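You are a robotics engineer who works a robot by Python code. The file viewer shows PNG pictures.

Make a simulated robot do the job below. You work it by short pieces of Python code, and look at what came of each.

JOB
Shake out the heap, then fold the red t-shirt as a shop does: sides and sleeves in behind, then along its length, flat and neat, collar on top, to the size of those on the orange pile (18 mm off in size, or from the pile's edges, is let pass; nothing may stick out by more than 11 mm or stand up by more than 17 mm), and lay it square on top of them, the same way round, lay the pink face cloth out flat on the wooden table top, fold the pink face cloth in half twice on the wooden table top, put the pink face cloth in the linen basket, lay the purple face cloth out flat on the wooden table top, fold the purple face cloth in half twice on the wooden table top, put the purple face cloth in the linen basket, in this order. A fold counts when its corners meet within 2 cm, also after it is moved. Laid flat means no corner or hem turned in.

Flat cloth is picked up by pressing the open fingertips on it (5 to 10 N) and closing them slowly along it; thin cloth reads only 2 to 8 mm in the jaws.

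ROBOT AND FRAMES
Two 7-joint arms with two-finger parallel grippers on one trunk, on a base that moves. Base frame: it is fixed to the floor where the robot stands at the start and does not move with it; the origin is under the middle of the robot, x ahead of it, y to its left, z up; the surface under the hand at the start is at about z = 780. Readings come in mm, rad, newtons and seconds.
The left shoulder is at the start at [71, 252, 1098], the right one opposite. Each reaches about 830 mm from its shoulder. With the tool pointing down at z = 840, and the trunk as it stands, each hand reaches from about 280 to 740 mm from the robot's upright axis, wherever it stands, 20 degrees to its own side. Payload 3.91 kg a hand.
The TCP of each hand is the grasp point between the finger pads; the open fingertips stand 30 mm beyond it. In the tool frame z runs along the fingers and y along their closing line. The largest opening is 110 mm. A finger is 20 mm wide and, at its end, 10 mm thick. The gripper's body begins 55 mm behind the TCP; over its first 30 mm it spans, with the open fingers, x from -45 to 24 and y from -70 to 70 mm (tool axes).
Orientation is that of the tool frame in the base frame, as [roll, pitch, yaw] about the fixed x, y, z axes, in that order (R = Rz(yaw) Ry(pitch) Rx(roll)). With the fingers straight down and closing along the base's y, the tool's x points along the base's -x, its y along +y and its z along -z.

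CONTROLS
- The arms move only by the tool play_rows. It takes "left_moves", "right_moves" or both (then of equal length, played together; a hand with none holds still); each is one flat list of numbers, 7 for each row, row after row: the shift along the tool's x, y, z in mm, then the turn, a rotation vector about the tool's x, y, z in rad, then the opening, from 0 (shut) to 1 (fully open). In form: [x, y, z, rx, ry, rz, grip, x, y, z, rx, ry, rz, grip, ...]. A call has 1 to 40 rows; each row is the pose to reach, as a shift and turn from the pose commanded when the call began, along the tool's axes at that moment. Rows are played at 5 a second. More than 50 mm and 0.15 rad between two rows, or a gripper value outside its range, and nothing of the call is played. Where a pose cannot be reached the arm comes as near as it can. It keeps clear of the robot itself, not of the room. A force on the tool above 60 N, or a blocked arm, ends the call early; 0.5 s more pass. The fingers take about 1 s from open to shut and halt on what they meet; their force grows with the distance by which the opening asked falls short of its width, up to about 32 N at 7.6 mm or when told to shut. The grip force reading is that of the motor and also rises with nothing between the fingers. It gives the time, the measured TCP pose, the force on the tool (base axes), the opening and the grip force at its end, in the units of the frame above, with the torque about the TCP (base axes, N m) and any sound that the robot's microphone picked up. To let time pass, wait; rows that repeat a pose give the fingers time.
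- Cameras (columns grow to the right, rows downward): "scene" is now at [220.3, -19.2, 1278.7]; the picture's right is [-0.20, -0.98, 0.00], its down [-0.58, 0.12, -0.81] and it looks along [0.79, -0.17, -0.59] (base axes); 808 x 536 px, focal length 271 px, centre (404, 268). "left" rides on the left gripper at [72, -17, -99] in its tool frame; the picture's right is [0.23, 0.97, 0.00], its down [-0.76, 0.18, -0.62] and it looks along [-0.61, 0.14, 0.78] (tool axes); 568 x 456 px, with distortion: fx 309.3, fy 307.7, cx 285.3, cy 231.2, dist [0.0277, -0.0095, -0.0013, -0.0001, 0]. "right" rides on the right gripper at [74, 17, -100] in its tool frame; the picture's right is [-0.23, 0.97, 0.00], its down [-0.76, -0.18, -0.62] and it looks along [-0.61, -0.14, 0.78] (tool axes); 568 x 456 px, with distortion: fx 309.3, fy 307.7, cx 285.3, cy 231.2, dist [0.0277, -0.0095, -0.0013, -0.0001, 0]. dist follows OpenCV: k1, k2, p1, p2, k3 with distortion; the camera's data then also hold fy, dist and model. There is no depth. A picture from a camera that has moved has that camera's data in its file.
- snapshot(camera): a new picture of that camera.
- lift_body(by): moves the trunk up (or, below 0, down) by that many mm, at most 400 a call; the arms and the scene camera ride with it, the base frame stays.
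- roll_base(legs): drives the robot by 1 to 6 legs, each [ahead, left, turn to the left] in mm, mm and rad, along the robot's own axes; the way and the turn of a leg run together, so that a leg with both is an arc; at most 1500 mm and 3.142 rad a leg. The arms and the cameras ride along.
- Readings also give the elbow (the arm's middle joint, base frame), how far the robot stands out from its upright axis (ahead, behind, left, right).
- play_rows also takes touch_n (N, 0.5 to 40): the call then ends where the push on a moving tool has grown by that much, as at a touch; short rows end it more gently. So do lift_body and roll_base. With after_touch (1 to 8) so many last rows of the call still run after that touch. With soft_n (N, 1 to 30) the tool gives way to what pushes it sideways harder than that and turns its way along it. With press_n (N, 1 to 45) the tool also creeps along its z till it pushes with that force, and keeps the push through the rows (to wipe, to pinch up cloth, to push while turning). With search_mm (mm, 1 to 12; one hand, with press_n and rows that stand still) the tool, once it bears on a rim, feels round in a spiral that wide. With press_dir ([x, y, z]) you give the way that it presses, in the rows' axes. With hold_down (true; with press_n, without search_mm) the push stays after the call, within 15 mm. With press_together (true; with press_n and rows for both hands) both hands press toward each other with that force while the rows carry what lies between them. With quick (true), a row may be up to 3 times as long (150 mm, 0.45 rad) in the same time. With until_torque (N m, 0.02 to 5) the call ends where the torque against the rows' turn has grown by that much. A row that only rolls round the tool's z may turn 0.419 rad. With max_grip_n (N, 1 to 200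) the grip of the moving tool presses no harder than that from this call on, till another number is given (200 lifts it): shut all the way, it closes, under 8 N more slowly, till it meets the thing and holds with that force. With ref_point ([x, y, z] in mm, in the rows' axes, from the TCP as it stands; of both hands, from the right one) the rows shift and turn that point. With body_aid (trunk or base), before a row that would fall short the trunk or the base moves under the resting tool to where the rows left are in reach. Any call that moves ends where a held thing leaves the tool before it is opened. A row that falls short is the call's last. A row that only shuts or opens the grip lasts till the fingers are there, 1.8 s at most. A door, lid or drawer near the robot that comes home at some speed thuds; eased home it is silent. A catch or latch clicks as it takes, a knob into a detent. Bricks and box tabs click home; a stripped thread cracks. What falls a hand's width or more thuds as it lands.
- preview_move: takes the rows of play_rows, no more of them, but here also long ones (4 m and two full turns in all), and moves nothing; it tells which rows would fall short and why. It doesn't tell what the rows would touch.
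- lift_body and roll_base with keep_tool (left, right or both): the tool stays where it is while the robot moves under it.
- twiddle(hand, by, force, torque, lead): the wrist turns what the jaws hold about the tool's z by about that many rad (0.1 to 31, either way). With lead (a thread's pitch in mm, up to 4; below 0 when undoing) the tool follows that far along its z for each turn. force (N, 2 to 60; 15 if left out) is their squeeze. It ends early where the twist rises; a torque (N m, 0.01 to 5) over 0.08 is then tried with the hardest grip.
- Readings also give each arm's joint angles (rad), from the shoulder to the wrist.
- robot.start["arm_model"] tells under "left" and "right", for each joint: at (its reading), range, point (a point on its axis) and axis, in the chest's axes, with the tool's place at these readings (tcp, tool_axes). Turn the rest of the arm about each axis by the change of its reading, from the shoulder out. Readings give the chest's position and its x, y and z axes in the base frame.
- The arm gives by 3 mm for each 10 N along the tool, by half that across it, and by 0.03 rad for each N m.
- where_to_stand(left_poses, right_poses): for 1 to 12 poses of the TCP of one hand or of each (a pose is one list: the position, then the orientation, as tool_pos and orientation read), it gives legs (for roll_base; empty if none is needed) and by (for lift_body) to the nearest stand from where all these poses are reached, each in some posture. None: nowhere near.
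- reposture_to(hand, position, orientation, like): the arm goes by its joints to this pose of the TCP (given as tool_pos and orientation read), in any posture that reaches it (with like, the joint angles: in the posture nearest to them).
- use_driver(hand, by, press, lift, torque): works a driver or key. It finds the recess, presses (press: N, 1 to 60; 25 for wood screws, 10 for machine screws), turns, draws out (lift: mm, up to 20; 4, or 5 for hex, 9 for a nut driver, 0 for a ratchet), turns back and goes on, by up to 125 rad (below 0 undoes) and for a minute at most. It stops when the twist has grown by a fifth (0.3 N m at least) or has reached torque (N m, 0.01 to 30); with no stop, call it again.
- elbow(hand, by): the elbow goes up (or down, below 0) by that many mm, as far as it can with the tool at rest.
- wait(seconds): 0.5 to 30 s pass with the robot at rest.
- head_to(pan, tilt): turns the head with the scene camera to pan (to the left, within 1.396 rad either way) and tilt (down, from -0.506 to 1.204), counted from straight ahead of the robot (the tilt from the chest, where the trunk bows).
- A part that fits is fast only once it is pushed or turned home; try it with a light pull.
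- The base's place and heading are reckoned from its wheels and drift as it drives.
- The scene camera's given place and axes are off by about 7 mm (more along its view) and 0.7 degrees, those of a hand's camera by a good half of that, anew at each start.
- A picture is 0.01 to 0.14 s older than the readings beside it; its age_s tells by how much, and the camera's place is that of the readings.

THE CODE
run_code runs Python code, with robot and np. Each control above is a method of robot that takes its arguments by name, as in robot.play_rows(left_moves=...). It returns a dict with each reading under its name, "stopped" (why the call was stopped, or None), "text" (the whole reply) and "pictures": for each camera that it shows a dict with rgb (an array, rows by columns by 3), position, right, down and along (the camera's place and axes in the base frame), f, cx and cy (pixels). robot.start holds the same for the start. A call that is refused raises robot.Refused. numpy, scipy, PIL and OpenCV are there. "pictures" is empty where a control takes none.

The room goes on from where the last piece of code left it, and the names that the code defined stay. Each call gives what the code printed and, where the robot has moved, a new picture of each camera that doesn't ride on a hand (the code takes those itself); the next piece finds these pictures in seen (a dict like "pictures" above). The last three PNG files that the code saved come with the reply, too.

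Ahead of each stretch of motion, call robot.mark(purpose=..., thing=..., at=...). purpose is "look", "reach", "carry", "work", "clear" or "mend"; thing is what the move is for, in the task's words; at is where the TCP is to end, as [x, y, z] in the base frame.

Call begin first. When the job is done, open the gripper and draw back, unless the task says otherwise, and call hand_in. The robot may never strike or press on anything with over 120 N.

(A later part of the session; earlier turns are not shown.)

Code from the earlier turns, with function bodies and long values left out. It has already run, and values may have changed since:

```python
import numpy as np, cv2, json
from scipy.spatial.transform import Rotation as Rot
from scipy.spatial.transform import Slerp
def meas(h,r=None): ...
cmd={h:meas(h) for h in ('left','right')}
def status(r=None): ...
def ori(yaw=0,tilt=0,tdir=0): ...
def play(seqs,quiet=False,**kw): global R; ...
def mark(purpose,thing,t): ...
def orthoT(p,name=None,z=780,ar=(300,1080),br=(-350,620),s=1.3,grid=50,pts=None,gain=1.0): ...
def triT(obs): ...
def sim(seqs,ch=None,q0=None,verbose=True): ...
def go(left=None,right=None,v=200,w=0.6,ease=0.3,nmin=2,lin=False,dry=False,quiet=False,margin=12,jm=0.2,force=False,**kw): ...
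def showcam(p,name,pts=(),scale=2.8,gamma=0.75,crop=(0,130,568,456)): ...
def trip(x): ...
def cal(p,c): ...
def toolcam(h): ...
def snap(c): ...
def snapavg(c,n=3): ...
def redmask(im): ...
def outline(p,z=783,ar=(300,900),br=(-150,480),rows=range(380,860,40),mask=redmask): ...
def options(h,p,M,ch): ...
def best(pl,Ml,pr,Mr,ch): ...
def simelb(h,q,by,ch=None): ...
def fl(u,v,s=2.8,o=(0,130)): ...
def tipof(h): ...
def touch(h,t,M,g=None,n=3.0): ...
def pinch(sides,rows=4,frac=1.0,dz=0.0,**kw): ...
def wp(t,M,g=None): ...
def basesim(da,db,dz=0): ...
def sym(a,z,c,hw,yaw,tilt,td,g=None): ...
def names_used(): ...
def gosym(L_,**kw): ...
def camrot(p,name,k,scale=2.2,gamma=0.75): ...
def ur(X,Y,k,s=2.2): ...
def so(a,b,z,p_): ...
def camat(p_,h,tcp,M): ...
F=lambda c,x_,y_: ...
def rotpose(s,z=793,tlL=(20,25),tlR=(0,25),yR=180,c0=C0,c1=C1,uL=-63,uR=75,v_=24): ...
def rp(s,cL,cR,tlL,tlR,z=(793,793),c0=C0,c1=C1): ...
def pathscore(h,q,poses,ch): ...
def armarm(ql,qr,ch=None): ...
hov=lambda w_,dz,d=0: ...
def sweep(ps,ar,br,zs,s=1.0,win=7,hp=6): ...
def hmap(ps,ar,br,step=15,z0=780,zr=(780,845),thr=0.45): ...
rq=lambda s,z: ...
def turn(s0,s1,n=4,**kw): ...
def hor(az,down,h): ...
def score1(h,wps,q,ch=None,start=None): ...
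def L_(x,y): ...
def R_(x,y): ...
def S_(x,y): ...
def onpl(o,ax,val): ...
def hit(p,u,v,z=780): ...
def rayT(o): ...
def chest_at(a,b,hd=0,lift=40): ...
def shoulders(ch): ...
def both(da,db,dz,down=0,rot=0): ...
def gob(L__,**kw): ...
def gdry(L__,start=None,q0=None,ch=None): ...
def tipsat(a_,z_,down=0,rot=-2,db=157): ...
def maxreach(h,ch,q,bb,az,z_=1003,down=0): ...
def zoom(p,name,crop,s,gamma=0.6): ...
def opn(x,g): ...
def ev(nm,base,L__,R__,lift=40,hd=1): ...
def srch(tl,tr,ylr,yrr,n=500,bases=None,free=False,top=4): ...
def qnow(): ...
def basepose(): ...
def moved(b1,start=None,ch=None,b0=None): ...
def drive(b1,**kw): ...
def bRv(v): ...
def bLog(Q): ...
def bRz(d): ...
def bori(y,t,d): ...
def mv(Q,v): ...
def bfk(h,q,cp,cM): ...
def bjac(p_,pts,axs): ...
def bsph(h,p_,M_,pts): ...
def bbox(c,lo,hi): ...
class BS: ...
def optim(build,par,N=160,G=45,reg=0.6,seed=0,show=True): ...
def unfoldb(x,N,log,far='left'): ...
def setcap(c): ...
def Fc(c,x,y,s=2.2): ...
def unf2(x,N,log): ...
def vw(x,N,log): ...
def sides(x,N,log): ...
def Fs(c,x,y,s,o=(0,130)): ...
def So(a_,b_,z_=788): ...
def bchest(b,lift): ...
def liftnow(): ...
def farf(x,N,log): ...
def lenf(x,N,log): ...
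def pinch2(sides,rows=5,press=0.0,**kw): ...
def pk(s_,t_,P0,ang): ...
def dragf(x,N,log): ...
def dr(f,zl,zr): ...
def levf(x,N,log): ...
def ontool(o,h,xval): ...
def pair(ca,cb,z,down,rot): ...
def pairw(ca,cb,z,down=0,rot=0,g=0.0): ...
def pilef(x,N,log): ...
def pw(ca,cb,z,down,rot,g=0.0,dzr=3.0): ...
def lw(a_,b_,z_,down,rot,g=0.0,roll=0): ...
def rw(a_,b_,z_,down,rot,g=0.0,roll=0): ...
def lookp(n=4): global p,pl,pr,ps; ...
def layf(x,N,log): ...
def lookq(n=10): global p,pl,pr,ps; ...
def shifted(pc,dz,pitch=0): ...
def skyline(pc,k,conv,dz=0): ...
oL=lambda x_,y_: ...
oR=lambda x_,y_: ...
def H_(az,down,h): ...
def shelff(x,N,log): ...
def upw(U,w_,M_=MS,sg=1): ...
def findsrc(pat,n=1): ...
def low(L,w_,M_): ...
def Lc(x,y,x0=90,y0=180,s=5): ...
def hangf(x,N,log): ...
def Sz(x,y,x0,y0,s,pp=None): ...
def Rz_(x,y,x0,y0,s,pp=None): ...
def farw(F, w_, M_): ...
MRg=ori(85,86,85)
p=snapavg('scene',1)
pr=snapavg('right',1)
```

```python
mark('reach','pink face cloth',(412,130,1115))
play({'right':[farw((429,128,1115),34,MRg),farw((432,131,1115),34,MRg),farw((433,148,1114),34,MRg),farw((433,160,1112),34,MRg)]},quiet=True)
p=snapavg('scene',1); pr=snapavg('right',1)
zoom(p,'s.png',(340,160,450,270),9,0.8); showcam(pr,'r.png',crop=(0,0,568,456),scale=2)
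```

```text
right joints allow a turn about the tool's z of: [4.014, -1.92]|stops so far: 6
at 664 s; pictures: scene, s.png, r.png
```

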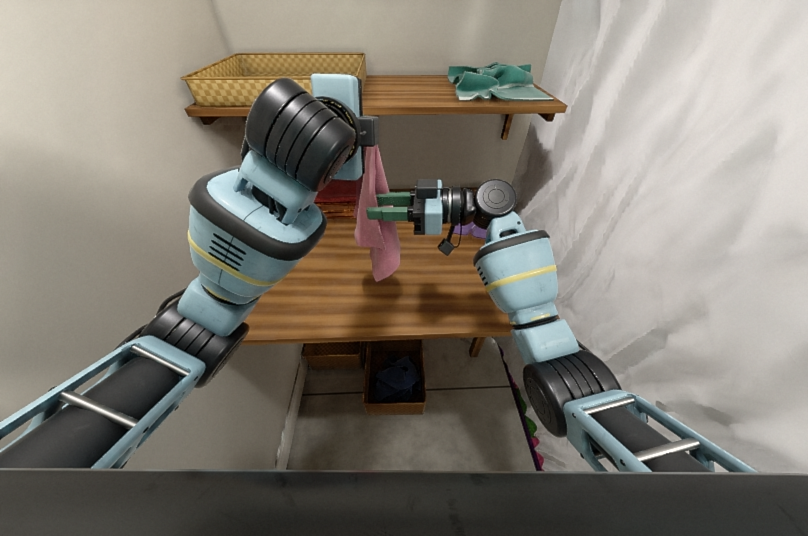

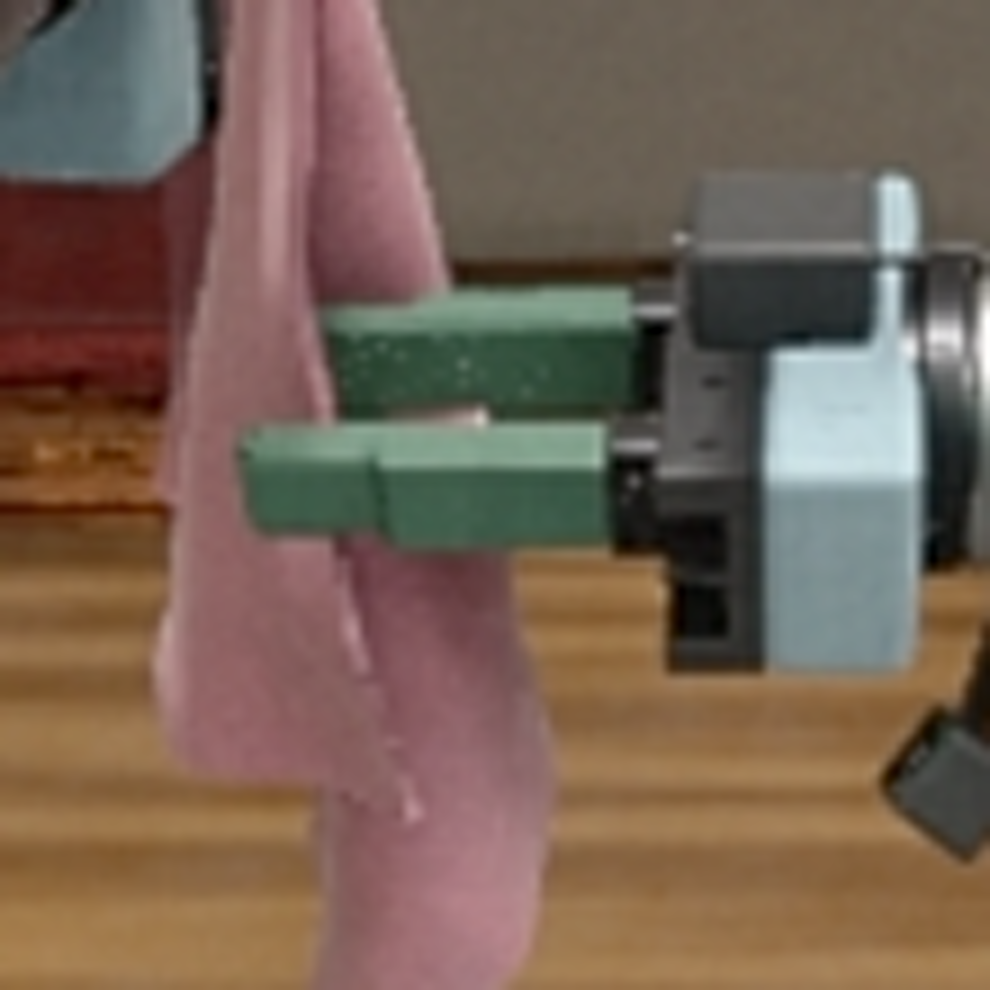

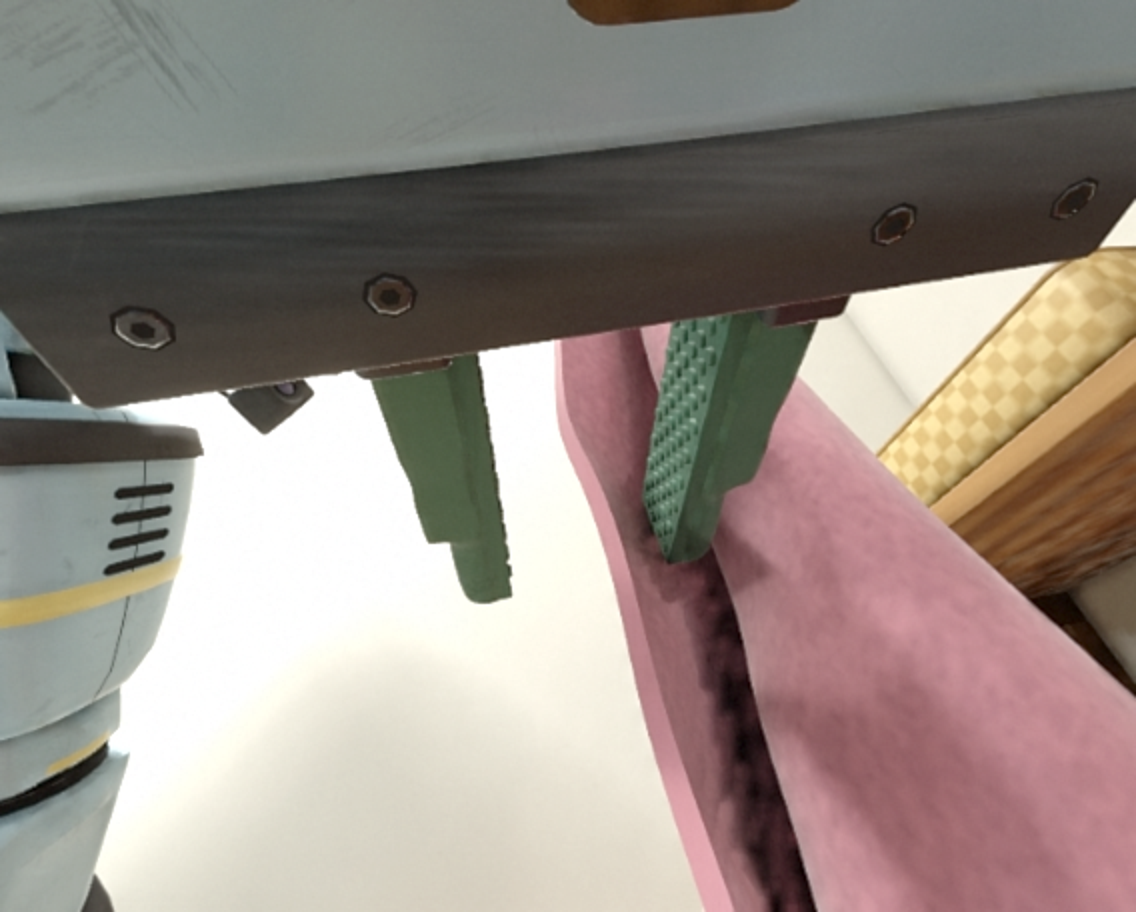

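```python
mark('reach','pink face cloth',(410,131,1020))
go(right=[farw((431,163,1070),36,MRg),farw((428,161,1018),36,MRg)],v=80,quiet=True)
p=snapavg('scene',1); pr=snapavg('right',1)
zoom(p,'s.png',(340,190,450,300),9,0.8); showcam(pr,'r.png',crop=(0,0,568,456),scale=2)
```

```text
right joints allow a turn about the tool's z of: [4.189, -1.745]|stops so far: 6
at 667 s; pictures: scene, s.png, r.png
```

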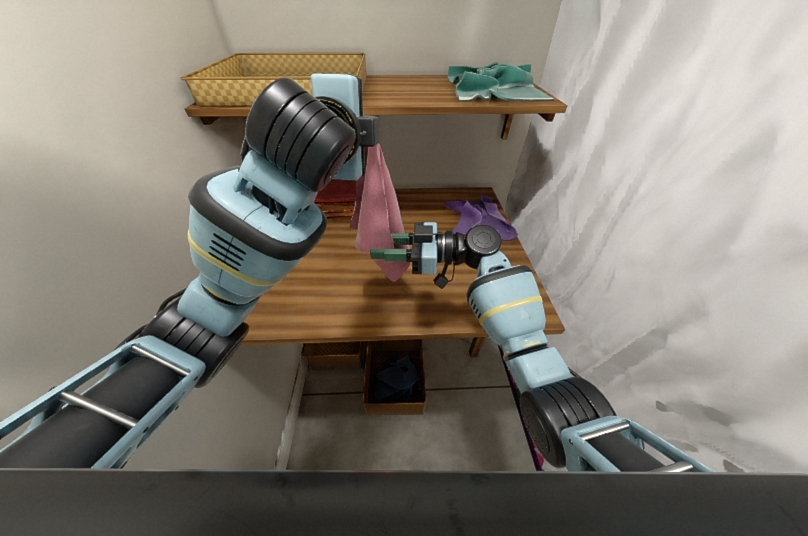

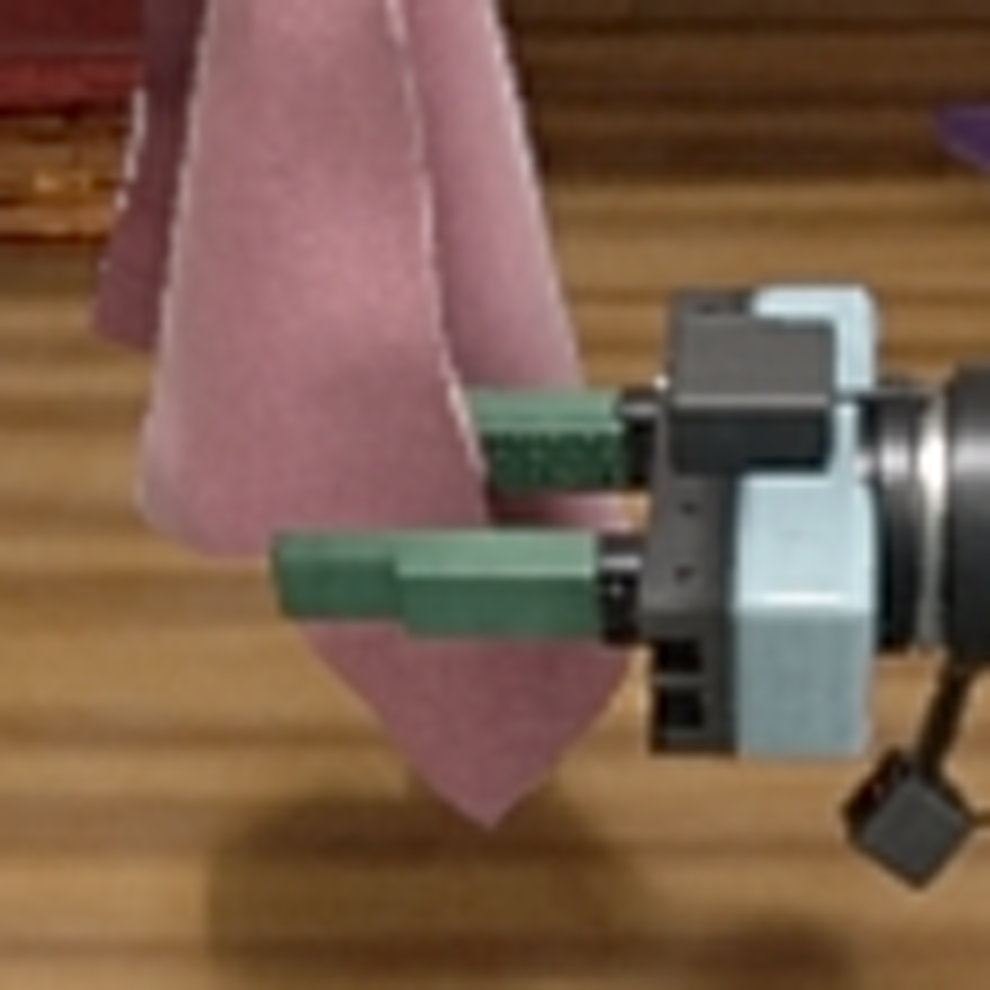

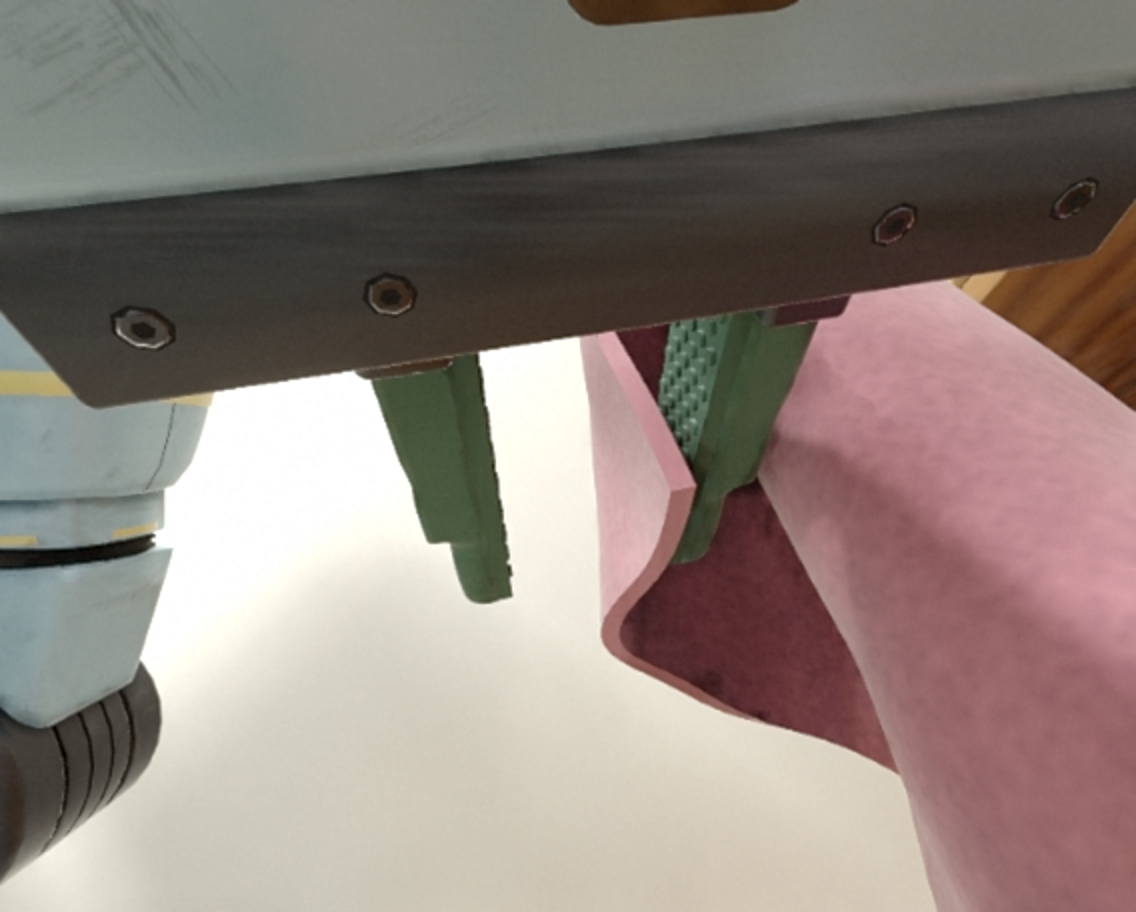

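```python
def intool(o,h,ax,val):
    X0,d=rayT(o); p_,M_=meas(h); X=M_.T@(X0-p_); dd=M_.T@d; return (X+dd*(val-X[ax])/dd[ax]).round(1)
for y_ in (-19,-17,-15): print(y_,intool(Fc(pr,690,488,2),'right',1,y_),intool(Fc(pr,655,400,2),'right',1,y_))
print(triT([Sz(485,475,340,190,9),Fc(pr,650,410,2)]), tipof('right'), onpl(Sz(487,490,340,190,9),0,424))
```

```text
-19 [ 11.9 -19.    0.5] [ -9.6 -19.   -1.6]
-17 [ 15.  -17.   -4.5] [ -5.4 -17.   -6.4]
-15 [ 18.1 -15.   -9.5] [ -1.2 -15.  -11.3]
(array([ 419. ,  120.4, 1018.7]), [1.3, 1.3]) [ 410.07  162.57 1018.  ] [ 424.   121.1 1008.5]
at 667 s; pictures: none, as the robot has not moved
```

```python
mark('reach','pink face cloth',(422,118,1018))
rows=[farw((426,154,1017),34,MRg),farw((425,148,1016),30,MRg),farw((425,147,1016),16,MRg),farw((425,147,1016),4,MRg)[:2]+(0.0,),farw((425,147,1016),3,MRg)[:2]+(0.0,),farw((425,147,1016),3,MRg)[:2]+(0.0,)]
play({'right':rows})
p=snapavg('scene',1); pr=snapavg('right',1)
zoom(p,'s.png',(340,190,450,300),9,0.8); showcam(pr,'r.png',crop=(0,0,568,456),scale=2)
```

```text
right joints allow a turn about the tool's z of: [4.189, -1.571]|stops so far: 6
t 667.9 stopped None
  left [ 419.2  171.3 1244.9] z [ 0.96 -0.11 -0.26] y [ 0.25 -0.03  0.97] w 4.0 gf 5.9 F [ 0.3 -2.3 -0.8] elb [ 167.  379. 1058.] q [ 1.28  0.12 -0.65  1.97 -0.01 -1.58 -0.95]
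  right [ 420.3  117.7 1017.8] z [ 0.09  0.99 -0.07] y [-1.    0.09  0.  ] w 3.0 gf 32.5 F [1.7 0.6 0.5] elb [ 106. -137.  979.] q [ 0.96 -0.01 -0.24  1.17  1.56 -1.28 -1.27]
at 668 s; pictures: scene, s.png, r.png
```

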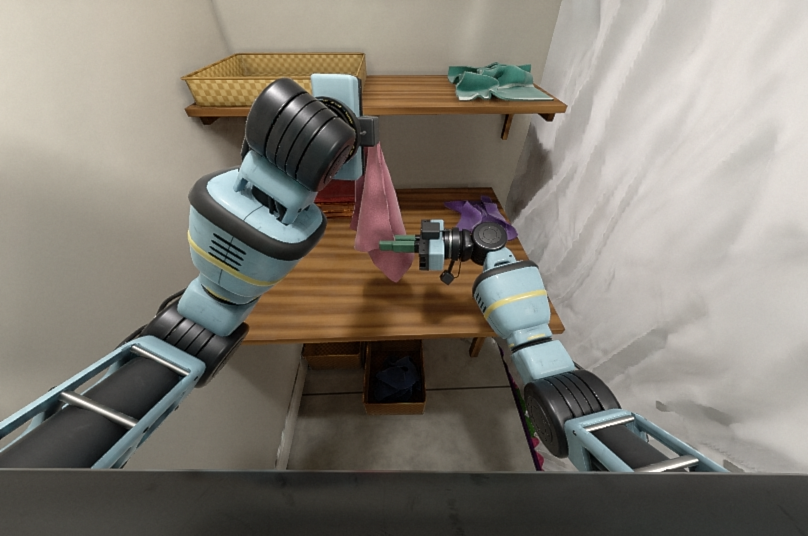

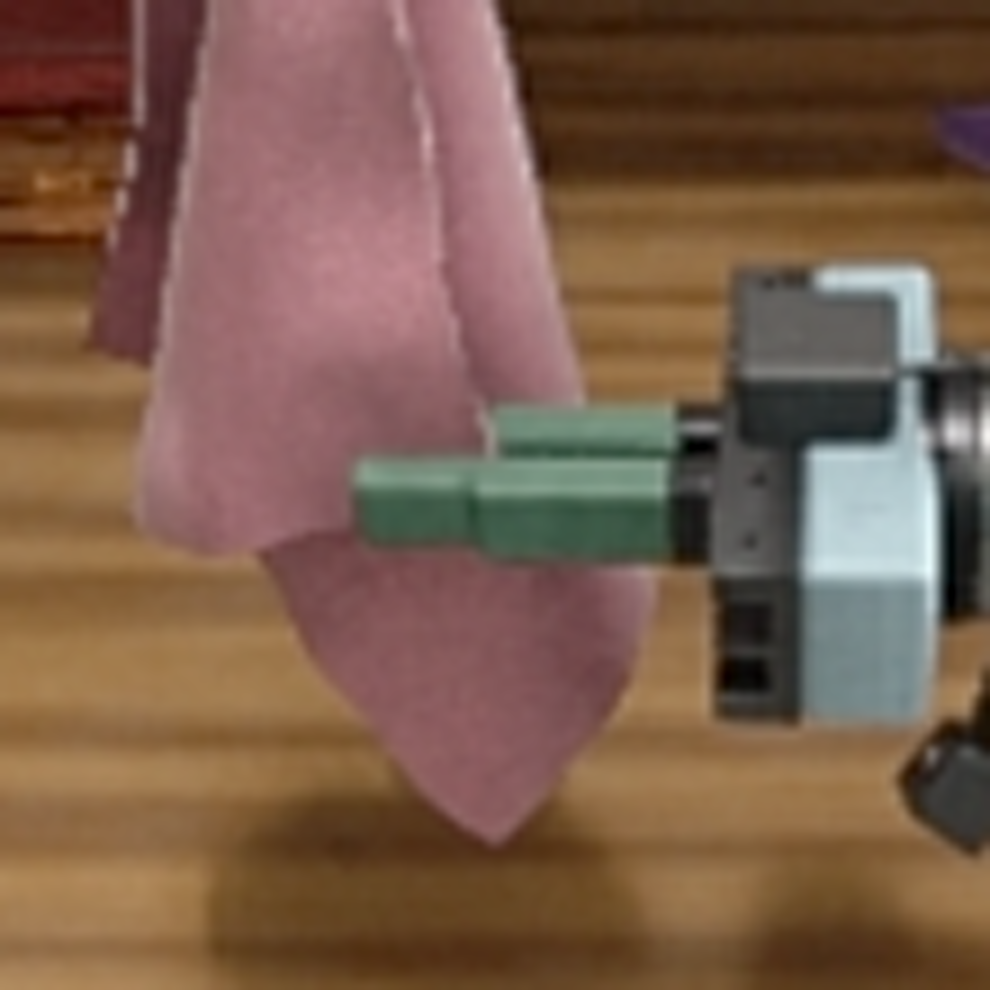

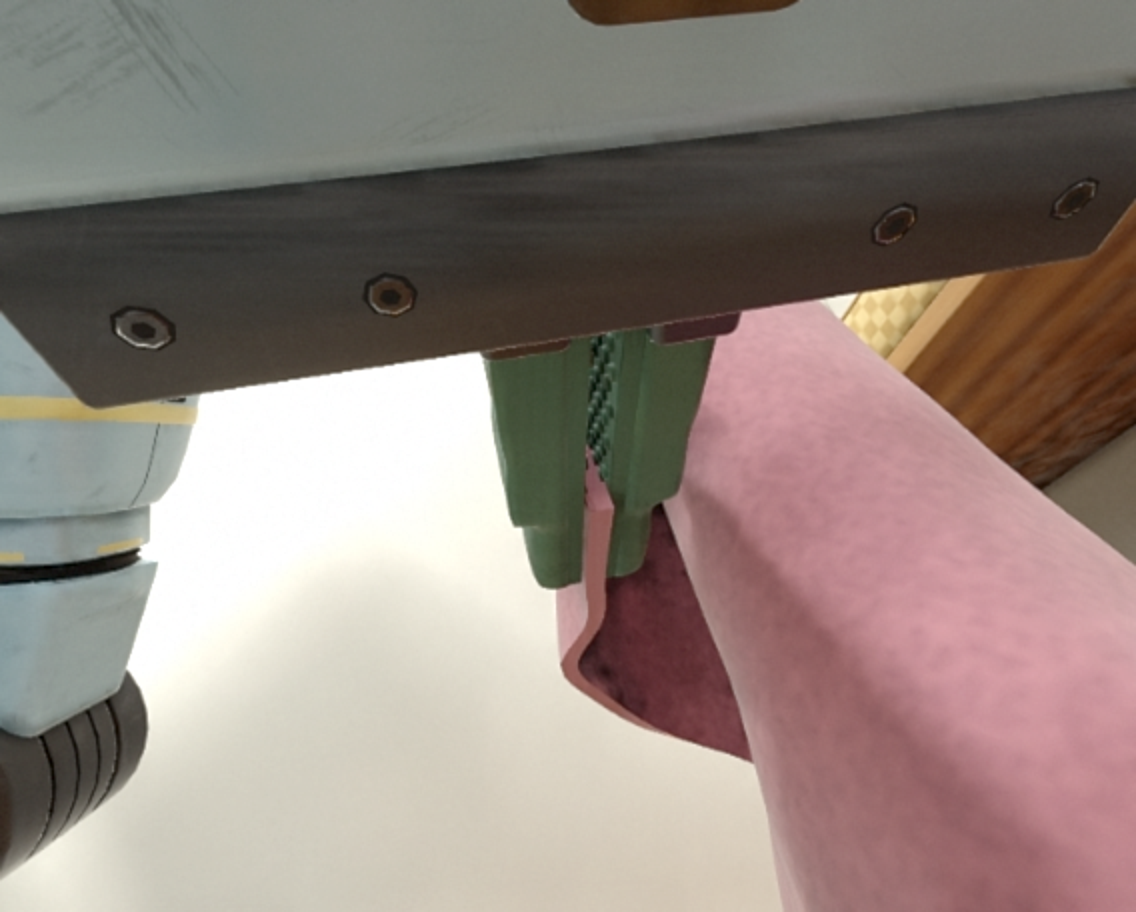

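```python
bcen=110
MLs=hor(-4,28,'left'); MRs=hor(6,28,'right')
Mm=Slerp([0,1],Rot.from_matrix(np.array([cmd['right'][1],MRs])))([0.4]).as_matrix()[0]
Lw=[wp((480,200,1205),hor(-5,20,'left'),0.0),wp((600,bcen+113,1120),MLs,0.0)]
Rw=[wp((455,50,1060),Mm,0.0),wp((600,bcen-113,1120),MRs,0.0)]
s=go(left=Lw,right=Rw,v=160,dry=True)
print([round(float(np.linalg.norm(l[0]+30*l[1][:,2]-r[0]-30*r[1][:,2]))) for l,r in zip(s['left'],s['right'])])
```

```text
sim left ikerr 0.2 jm 0.43 j6 {} q [ 1.34  0.12 -0.58  1.31  0.15 -1.19 -1.07] elb [ 176.  381. 1077.]
  sim right ikerr 0.2 jm 0.41 j2 {} q [ 1.4   0.19 -0.73  1.3   0.26 -1.15 -0.98] elb [ 181. -190. 1094.]
  arm-arm 152
16 rows: every row is in reach
[220, 214, 210, 209, 210, 210, 210, 209, 210, 211, 213, 215, 218, 222, 225, 226]
at 670 s; pictures: scene
```

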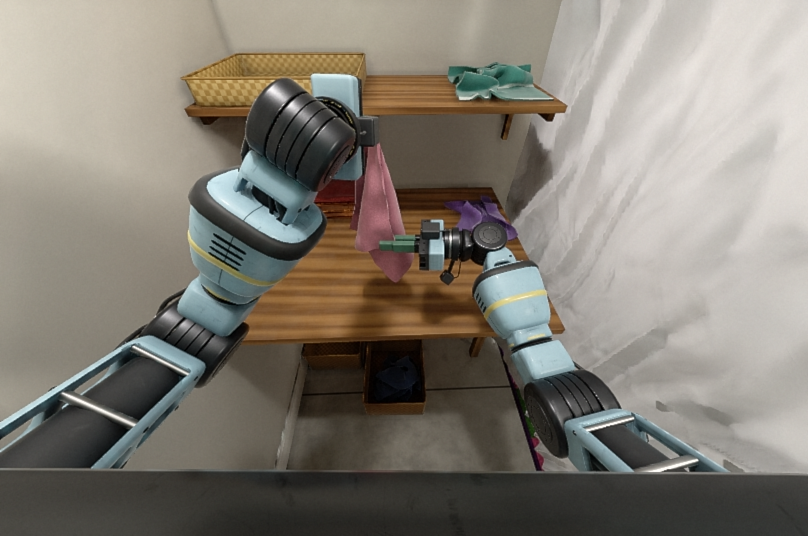

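```python
mark('carry','pink face cloth',(574,bcen,1134))
go(left=Lw,right=Rw,v=160,quiet=True); status()
p=snapavg('scene',1); pr=snapavg('right',1); pl=snapavg('left',1)
zoom(p,'s.png',(300,110,510,290),5,0.8); camrot(pl,'l.png',1,1.6,0.75); camrot(pr,'r.png',-1,1.6,0.75)
```

```text
left joints allow a turn about the tool's z of: [3.316, -1.92]|right joints allow a turn about the tool's z of: [2.269, -3.316]|stops so far: 6
t 673.3 stopped None
  left [ 572.6  225.4 1133.7] z [ 0.88 -0.06 -0.47] y [ 0.47 -0.04  0.88] w 4.0 gf 5.7 F [ 0.3 -2.2 -0.2] elb [ 176.  383. 1076.] q [ 1.34  0.13 -0.59  1.32  0.15 -1.19 -1.07]
  right [ 573.2   -6.2 1134.2] z [ 0.88  0.1  -0.47] y [-0.46 -0.05 -0.88] w 3.0 gf 31.7 F [ 0.3  0.2 -1. ] elb [ 181. -192. 1094.] q [ 1.4   0.2  -0.73  1.31  0.26 -1.14 -0.98]
at 674 s; pictures: scene, s.png, l.png, r.png
```

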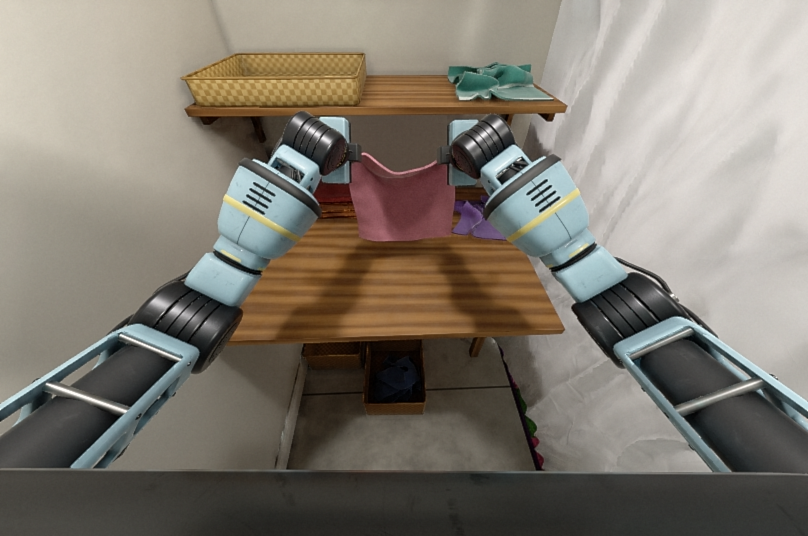

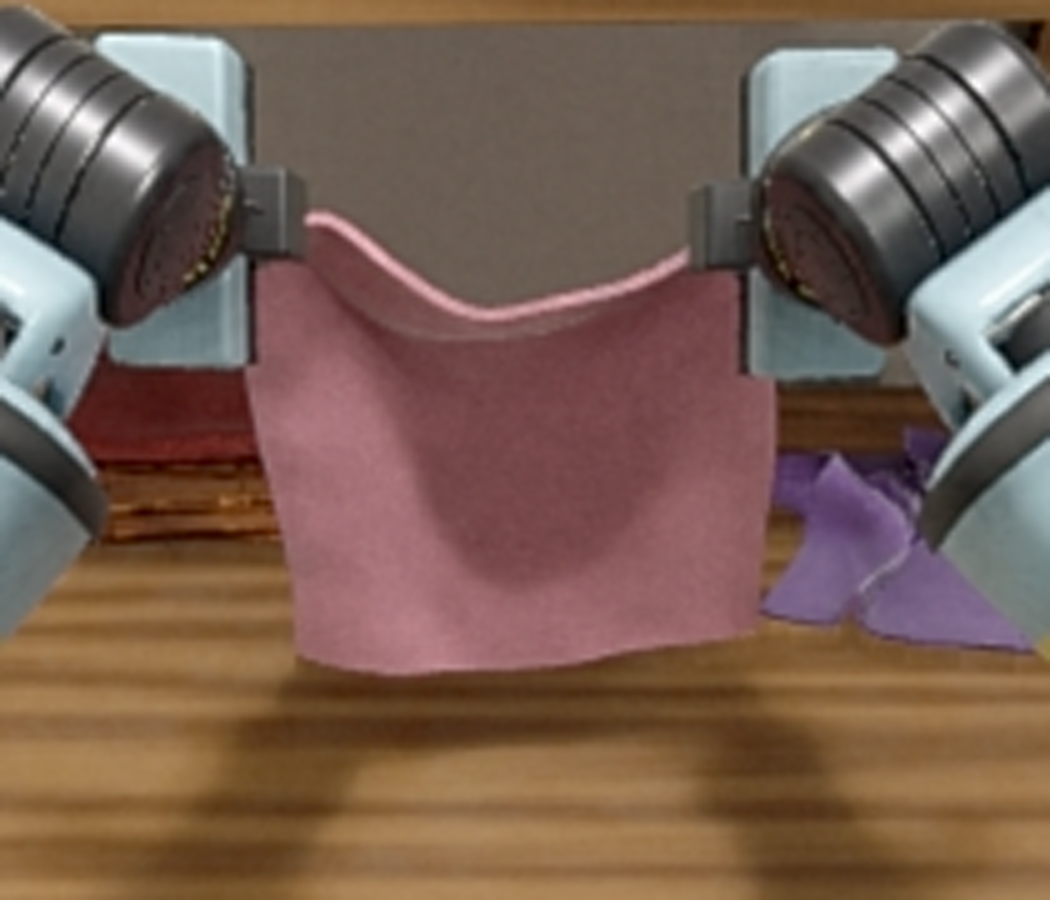

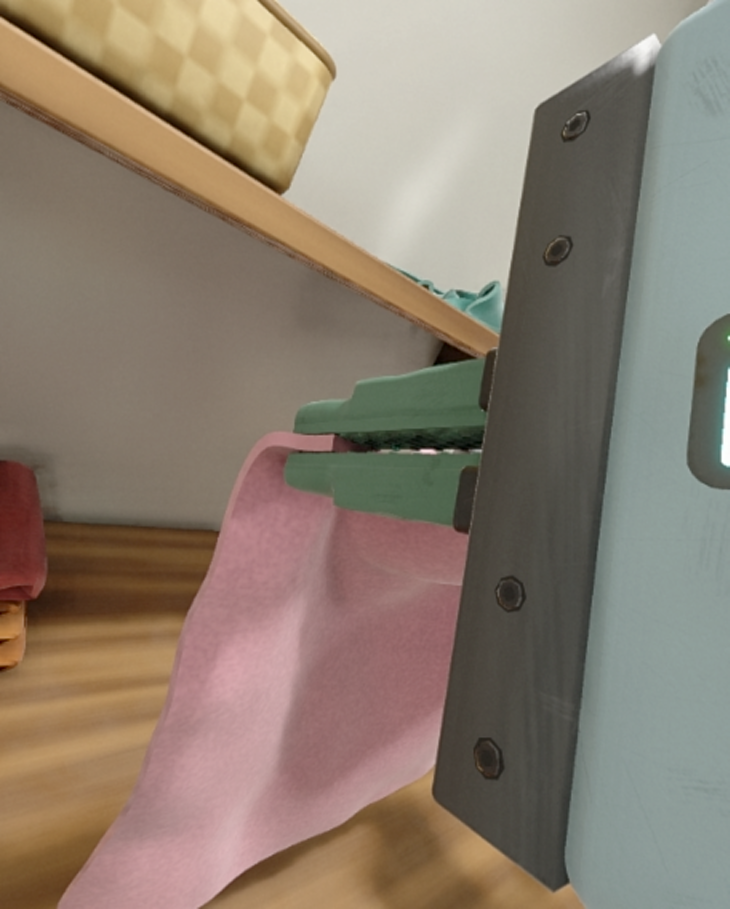

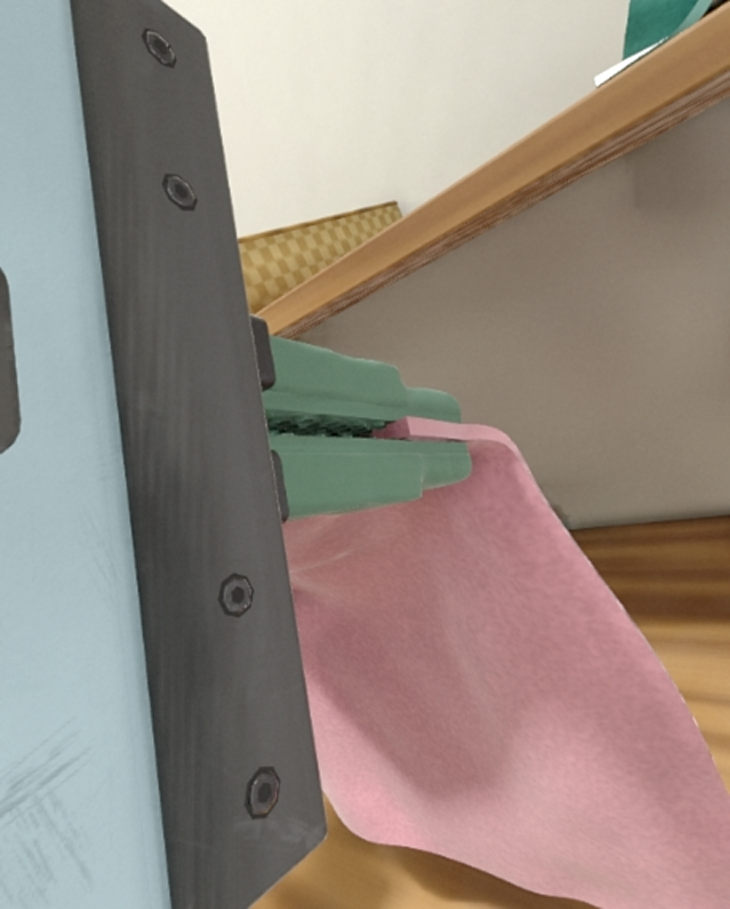

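```python
p=snapavg('scene',2); pr=snapavg('right',1); pl=snapavg('left',1)
zoom(p,'s.png',(300,110,510,290),5,0.8)
for a_ in (600,615,630): print(a_,[onpl(Sz(*px,300,110,5),0,a_) for px in [(298,657),(400,672),(757,632)]])
for a_ in (560,580): print(a_,[onpl(Sz(*px,300,110,5),0,a_) for px in [(310,215),(400,268),(480,315),(600,292),(688,255)]])
print('L corner',ontool(L_(335*2.2/1.6,443*2.2/1.6),'left',9),'R corner',intool(R_(408*2.2/1.6,427*2.2/1.6),'right',1,0),ontool(R_(408*2.2/1.6,427*2.2/1.6),'right',14))
```

```text
600 [array([600. , 231.2, 866.9]), array([600. , 171.4, 855.5]), array([600. , -38.5, 887.5])]
615 [array([615. , 234.4, 854.2]), array([615. , 173.1, 842.5]), array([615. , -41.9, 875.2])]
630 [array([630. , 237.5, 841.5]), array([630. , 174.8, 829.5]), array([630. , -45.3, 863. ])]
560 [array([ 560. ,  189.8, 1145.9]), array([ 560.,  153., 1123.]), array([ 560. ,  118.4, 1101.5]), array([ 560. ,   65.1, 1112.6]), array([ 560. ,   27.7, 1129.5])]
580 [array([ 580. ,  192.9, 1137.4]), array([ 580. ,  154.8, 1113.7]), array([ 580. ,  119. , 1091.5]), array([ 580. ,   63.9, 1102.9]), array([ 580. ,   25.2, 1120.4])]
L corner [ 9.  -1.6 -0.9] R corner [17.5  0.  -8.8] [14.  -1.2 -3.1]
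at 676 s; pictures: s.png
```

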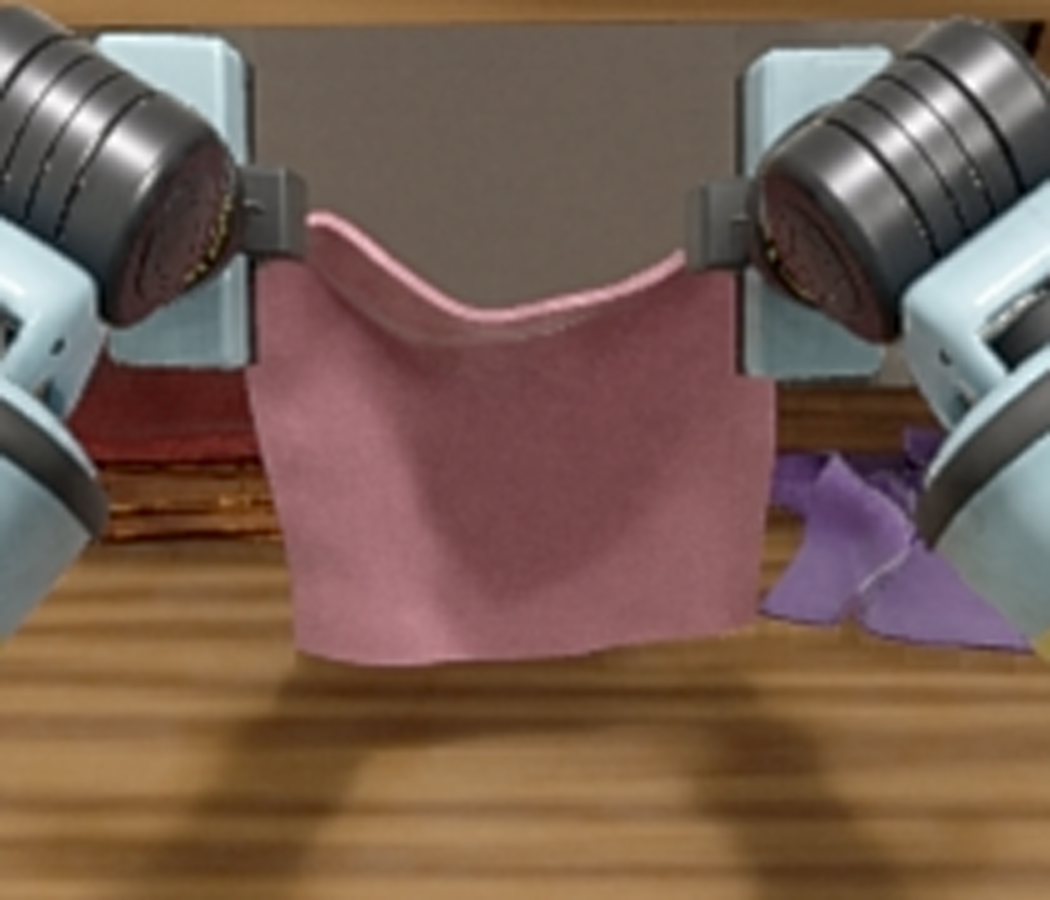

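```python
def both(a_,z_,d_,sep=244,g=0.0,azl=-3,azr=3): return wp((a_,bcen+sep/2,z_),hor(azl,d_,'left'),g),wp((a_,bcen-sep/2,z_),hor(azr,d_,'right'),g)
path=[(660,1095,27,240),(688,1066,26,243),(655,1032,28,244),(590,980,32,244),(520,912,36,244),(450,846,40,244),(402,806,40,245),(382,794,40,245)]
Lw,Rw=zip(*[both(*x) for x in path])
s=go(left=list(Lw),right=list(Rw),v=170,dry=True)
```

```text
sim left ikerr 0.2 jm 0.38 j2 {'shelf': (77, 'body'), 'table': (55, 'body')} q [ 0.53  0.3  -0.7   1.75 -0.19 -1.07 -0.78] elb [-23. 438. 912.]
  sim right ikerr 0.2 jm 0.37 j4 {'shelf': (76, 'body'), 'table': (55, 'body')} q [ 0.65  0.38 -0.88  1.74 -0.16 -1.1  -0.61] elb [   5. -248.  929.]
  arm-arm 153
17 rows: every row is in reach
at 678 s; pictures: scene
```

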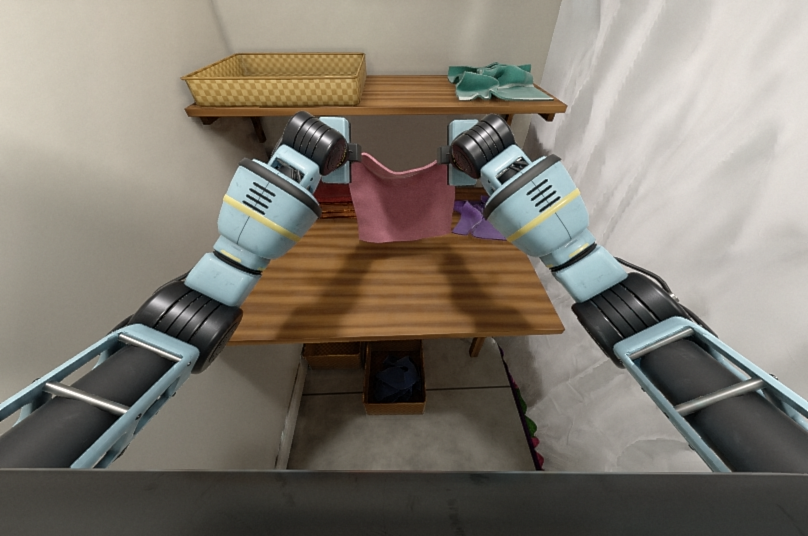

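```python
mark('work','pink face cloth',(359,bcen,813))
go(left=list(Lw),right=list(Rw),v=170,quiet=True); status()
p=snapavg('scene',2); pr=snapavg('right',1); pl=snapavg('left',1)
orthoT(p,'o.png',z=783,ar=(300,750),br=(-120,340),s=2.2); camrot(pl,'l.png',1,1.6,0.75); camrot(pr,'r.png',-1,1.6,0.75)
```

```text
left joints allow a turn about the tool's z of: [3.84, -1.222]|right joints allow a turn about the tool's z of: [1.571, -3.84]|stops so far: 6
t 681.8 stopped None
  left [358.4 233.  813.4] z [ 0.77 -0.04 -0.64] y [ 0.64 -0.03  0.77] w 4.0 gf 6.1 F [ 0.7 -2.   0. ] elb [-23. 439. 913.] q [ 0.54  0.31 -0.71  1.75 -0.19 -1.07 -0.77]
  right [359.2 -13.3 813.2] z [ 0.77  0.04 -0.64] y [-0.64 -0.03 -0.77] w 3.0 gf 32.1 F [-0.   0.3 -0.5] elb [   3. -247.  928.] q [ 0.64  0.37 -0.86  1.74 -0.17 -1.1  -0.62]
at 682 s; pictures: scene, o.png, l.png, r.png
```

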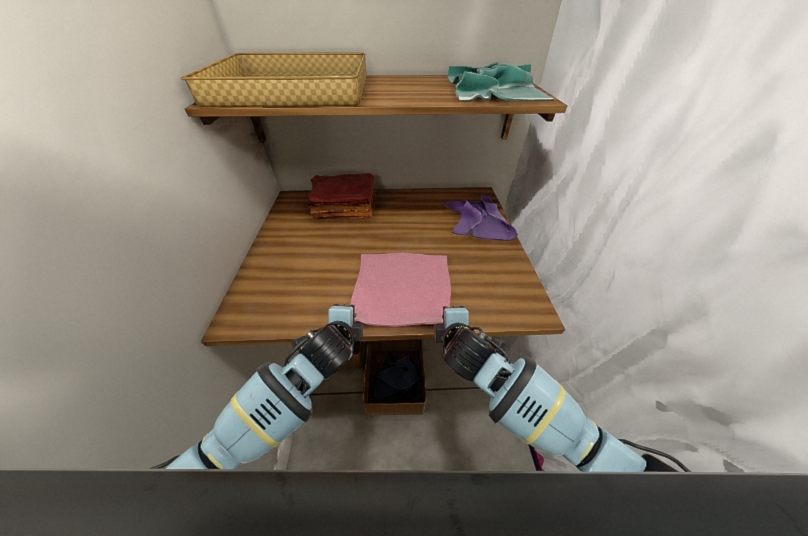

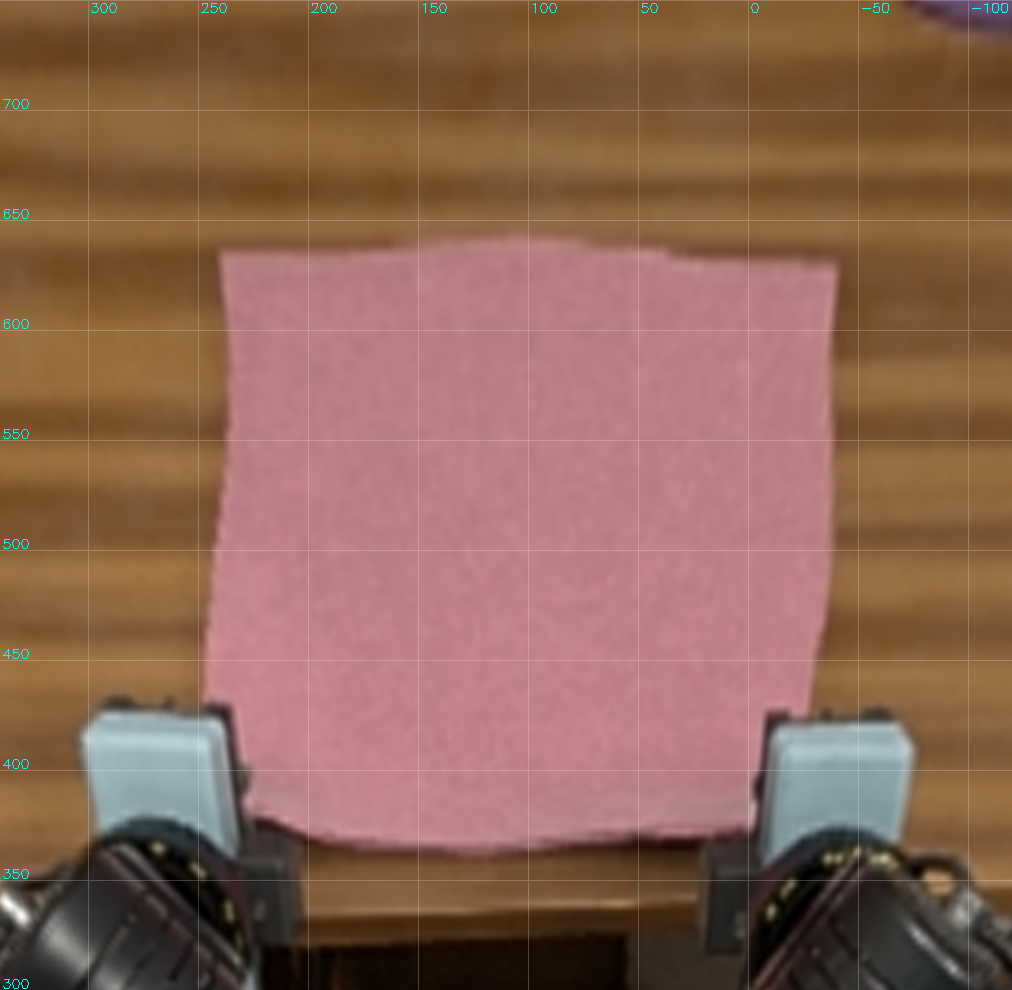

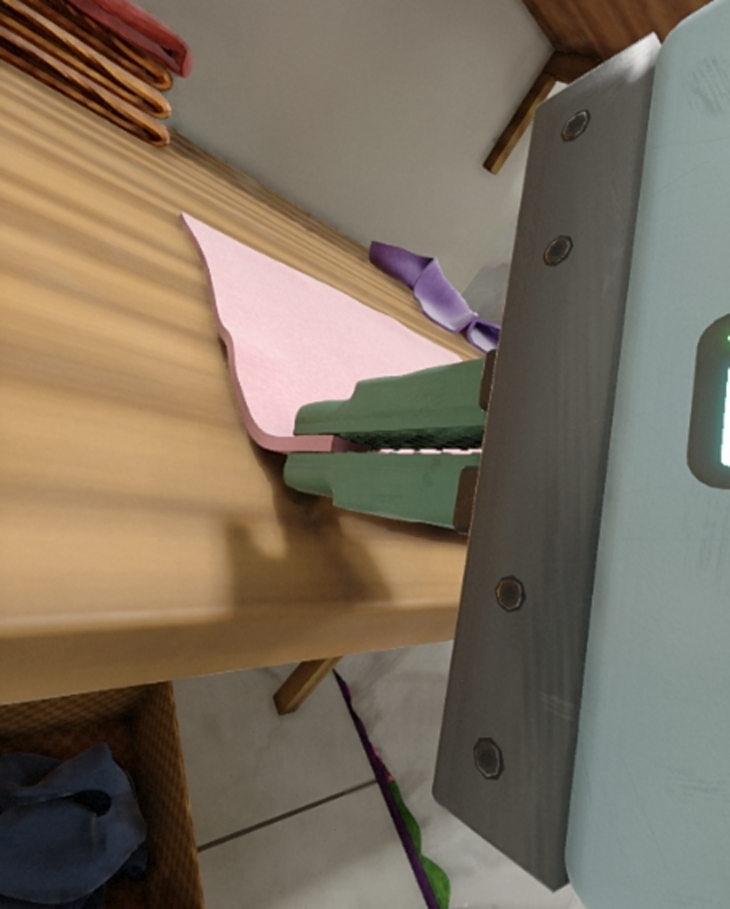

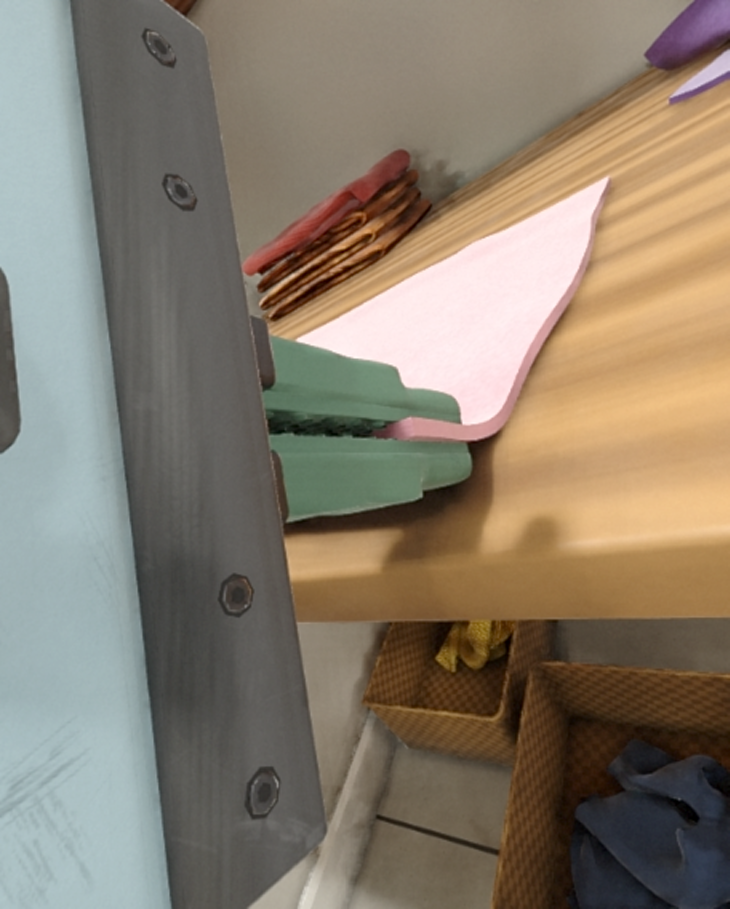

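```python
mark('clear','pink face cloth',(310,bcen,825))
def lowb(h,L,w_,M_): return wp(np.array(L,float)+np.sign(M_[2,1])*M_[:,1]*w_/2,M_,w_/110)
seq={}
for h,b_ in (('left',bcen+123),('right',bcen-123)):
    M_=cmd[h][1]
    seq[h]=[lowb(h,(376,b_,792),4,M_)[:2]+(0.0,),lowb(h,(375,b_,792),16,M_),lowb(h,(375,b_,792),24,M_),lowb(h,(373,b_,792),26,M_),lowb(h,(360,b_,792),28,M_),lowb(h,(340,b_,793),30,M_),lowb(h,(324,b_,797),32,M_),lowb(h,(320,b_,802),34,M_)]
sim(seq); play(seq,quiet=True); status()
p=snapavg('scene',3); pr=snapavg('right',2); pl=snapavg('left',2)
orthoT(p,'o.png',z=783,ar=(300,750),br=(-120,340),s=2.2); camrot(pl,'l.png',1,2.2,0.75); camrot(pr,'r.png',-1,2.2,0.75)
```

```text
sim left ikerr 0.1 jm 0.65 j4 {'wall': (69, 'elbow'), 'table': (63, 'body')} q [ 0.43  0.36 -0.72  1.96 -0.23 -1.18 -0.76] elb [-55. 455. 908.]
  sim right ikerr 0.1 jm 0.67 j4 {'table': (63, 'body')} q [ 0.55  0.43 -0.87  1.95 -0.21 -1.22 -0.61] elb [ -26. -264.  923.]
  arm-arm 155
left joints allow a turn about the tool's z of: [3.84, -1.222]|right joints allow a turn about the tool's z of: [1.571, -3.84]|stops so far: 6
t 683.9 stopped None
  left [306.9 233.3 834.5] z [ 0.76 -0.04 -0.64] y [ 0.64 -0.03  0.76] w 32.2 gf 0.0 F [ 0.5 -1.7  0. ] elb [-58. 452. 907.] q [ 0.42  0.35 -0.71  1.96 -0.23 -1.18 -0.77]
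  right [308.  -13.6 833.7] z [ 0.77  0.04 -0.64] y [-0.64 -0.03 -0.77] w 34.2 gf 0.1 F [ 0.2  0.2 -0.7] elb [ -27. -263.  923.] q [ 0.54  0.42 -0.87  1.95 -0.22 -1.22 -0.61]
at 684 s; pictures: scene, o.png, l.png, r.png
```

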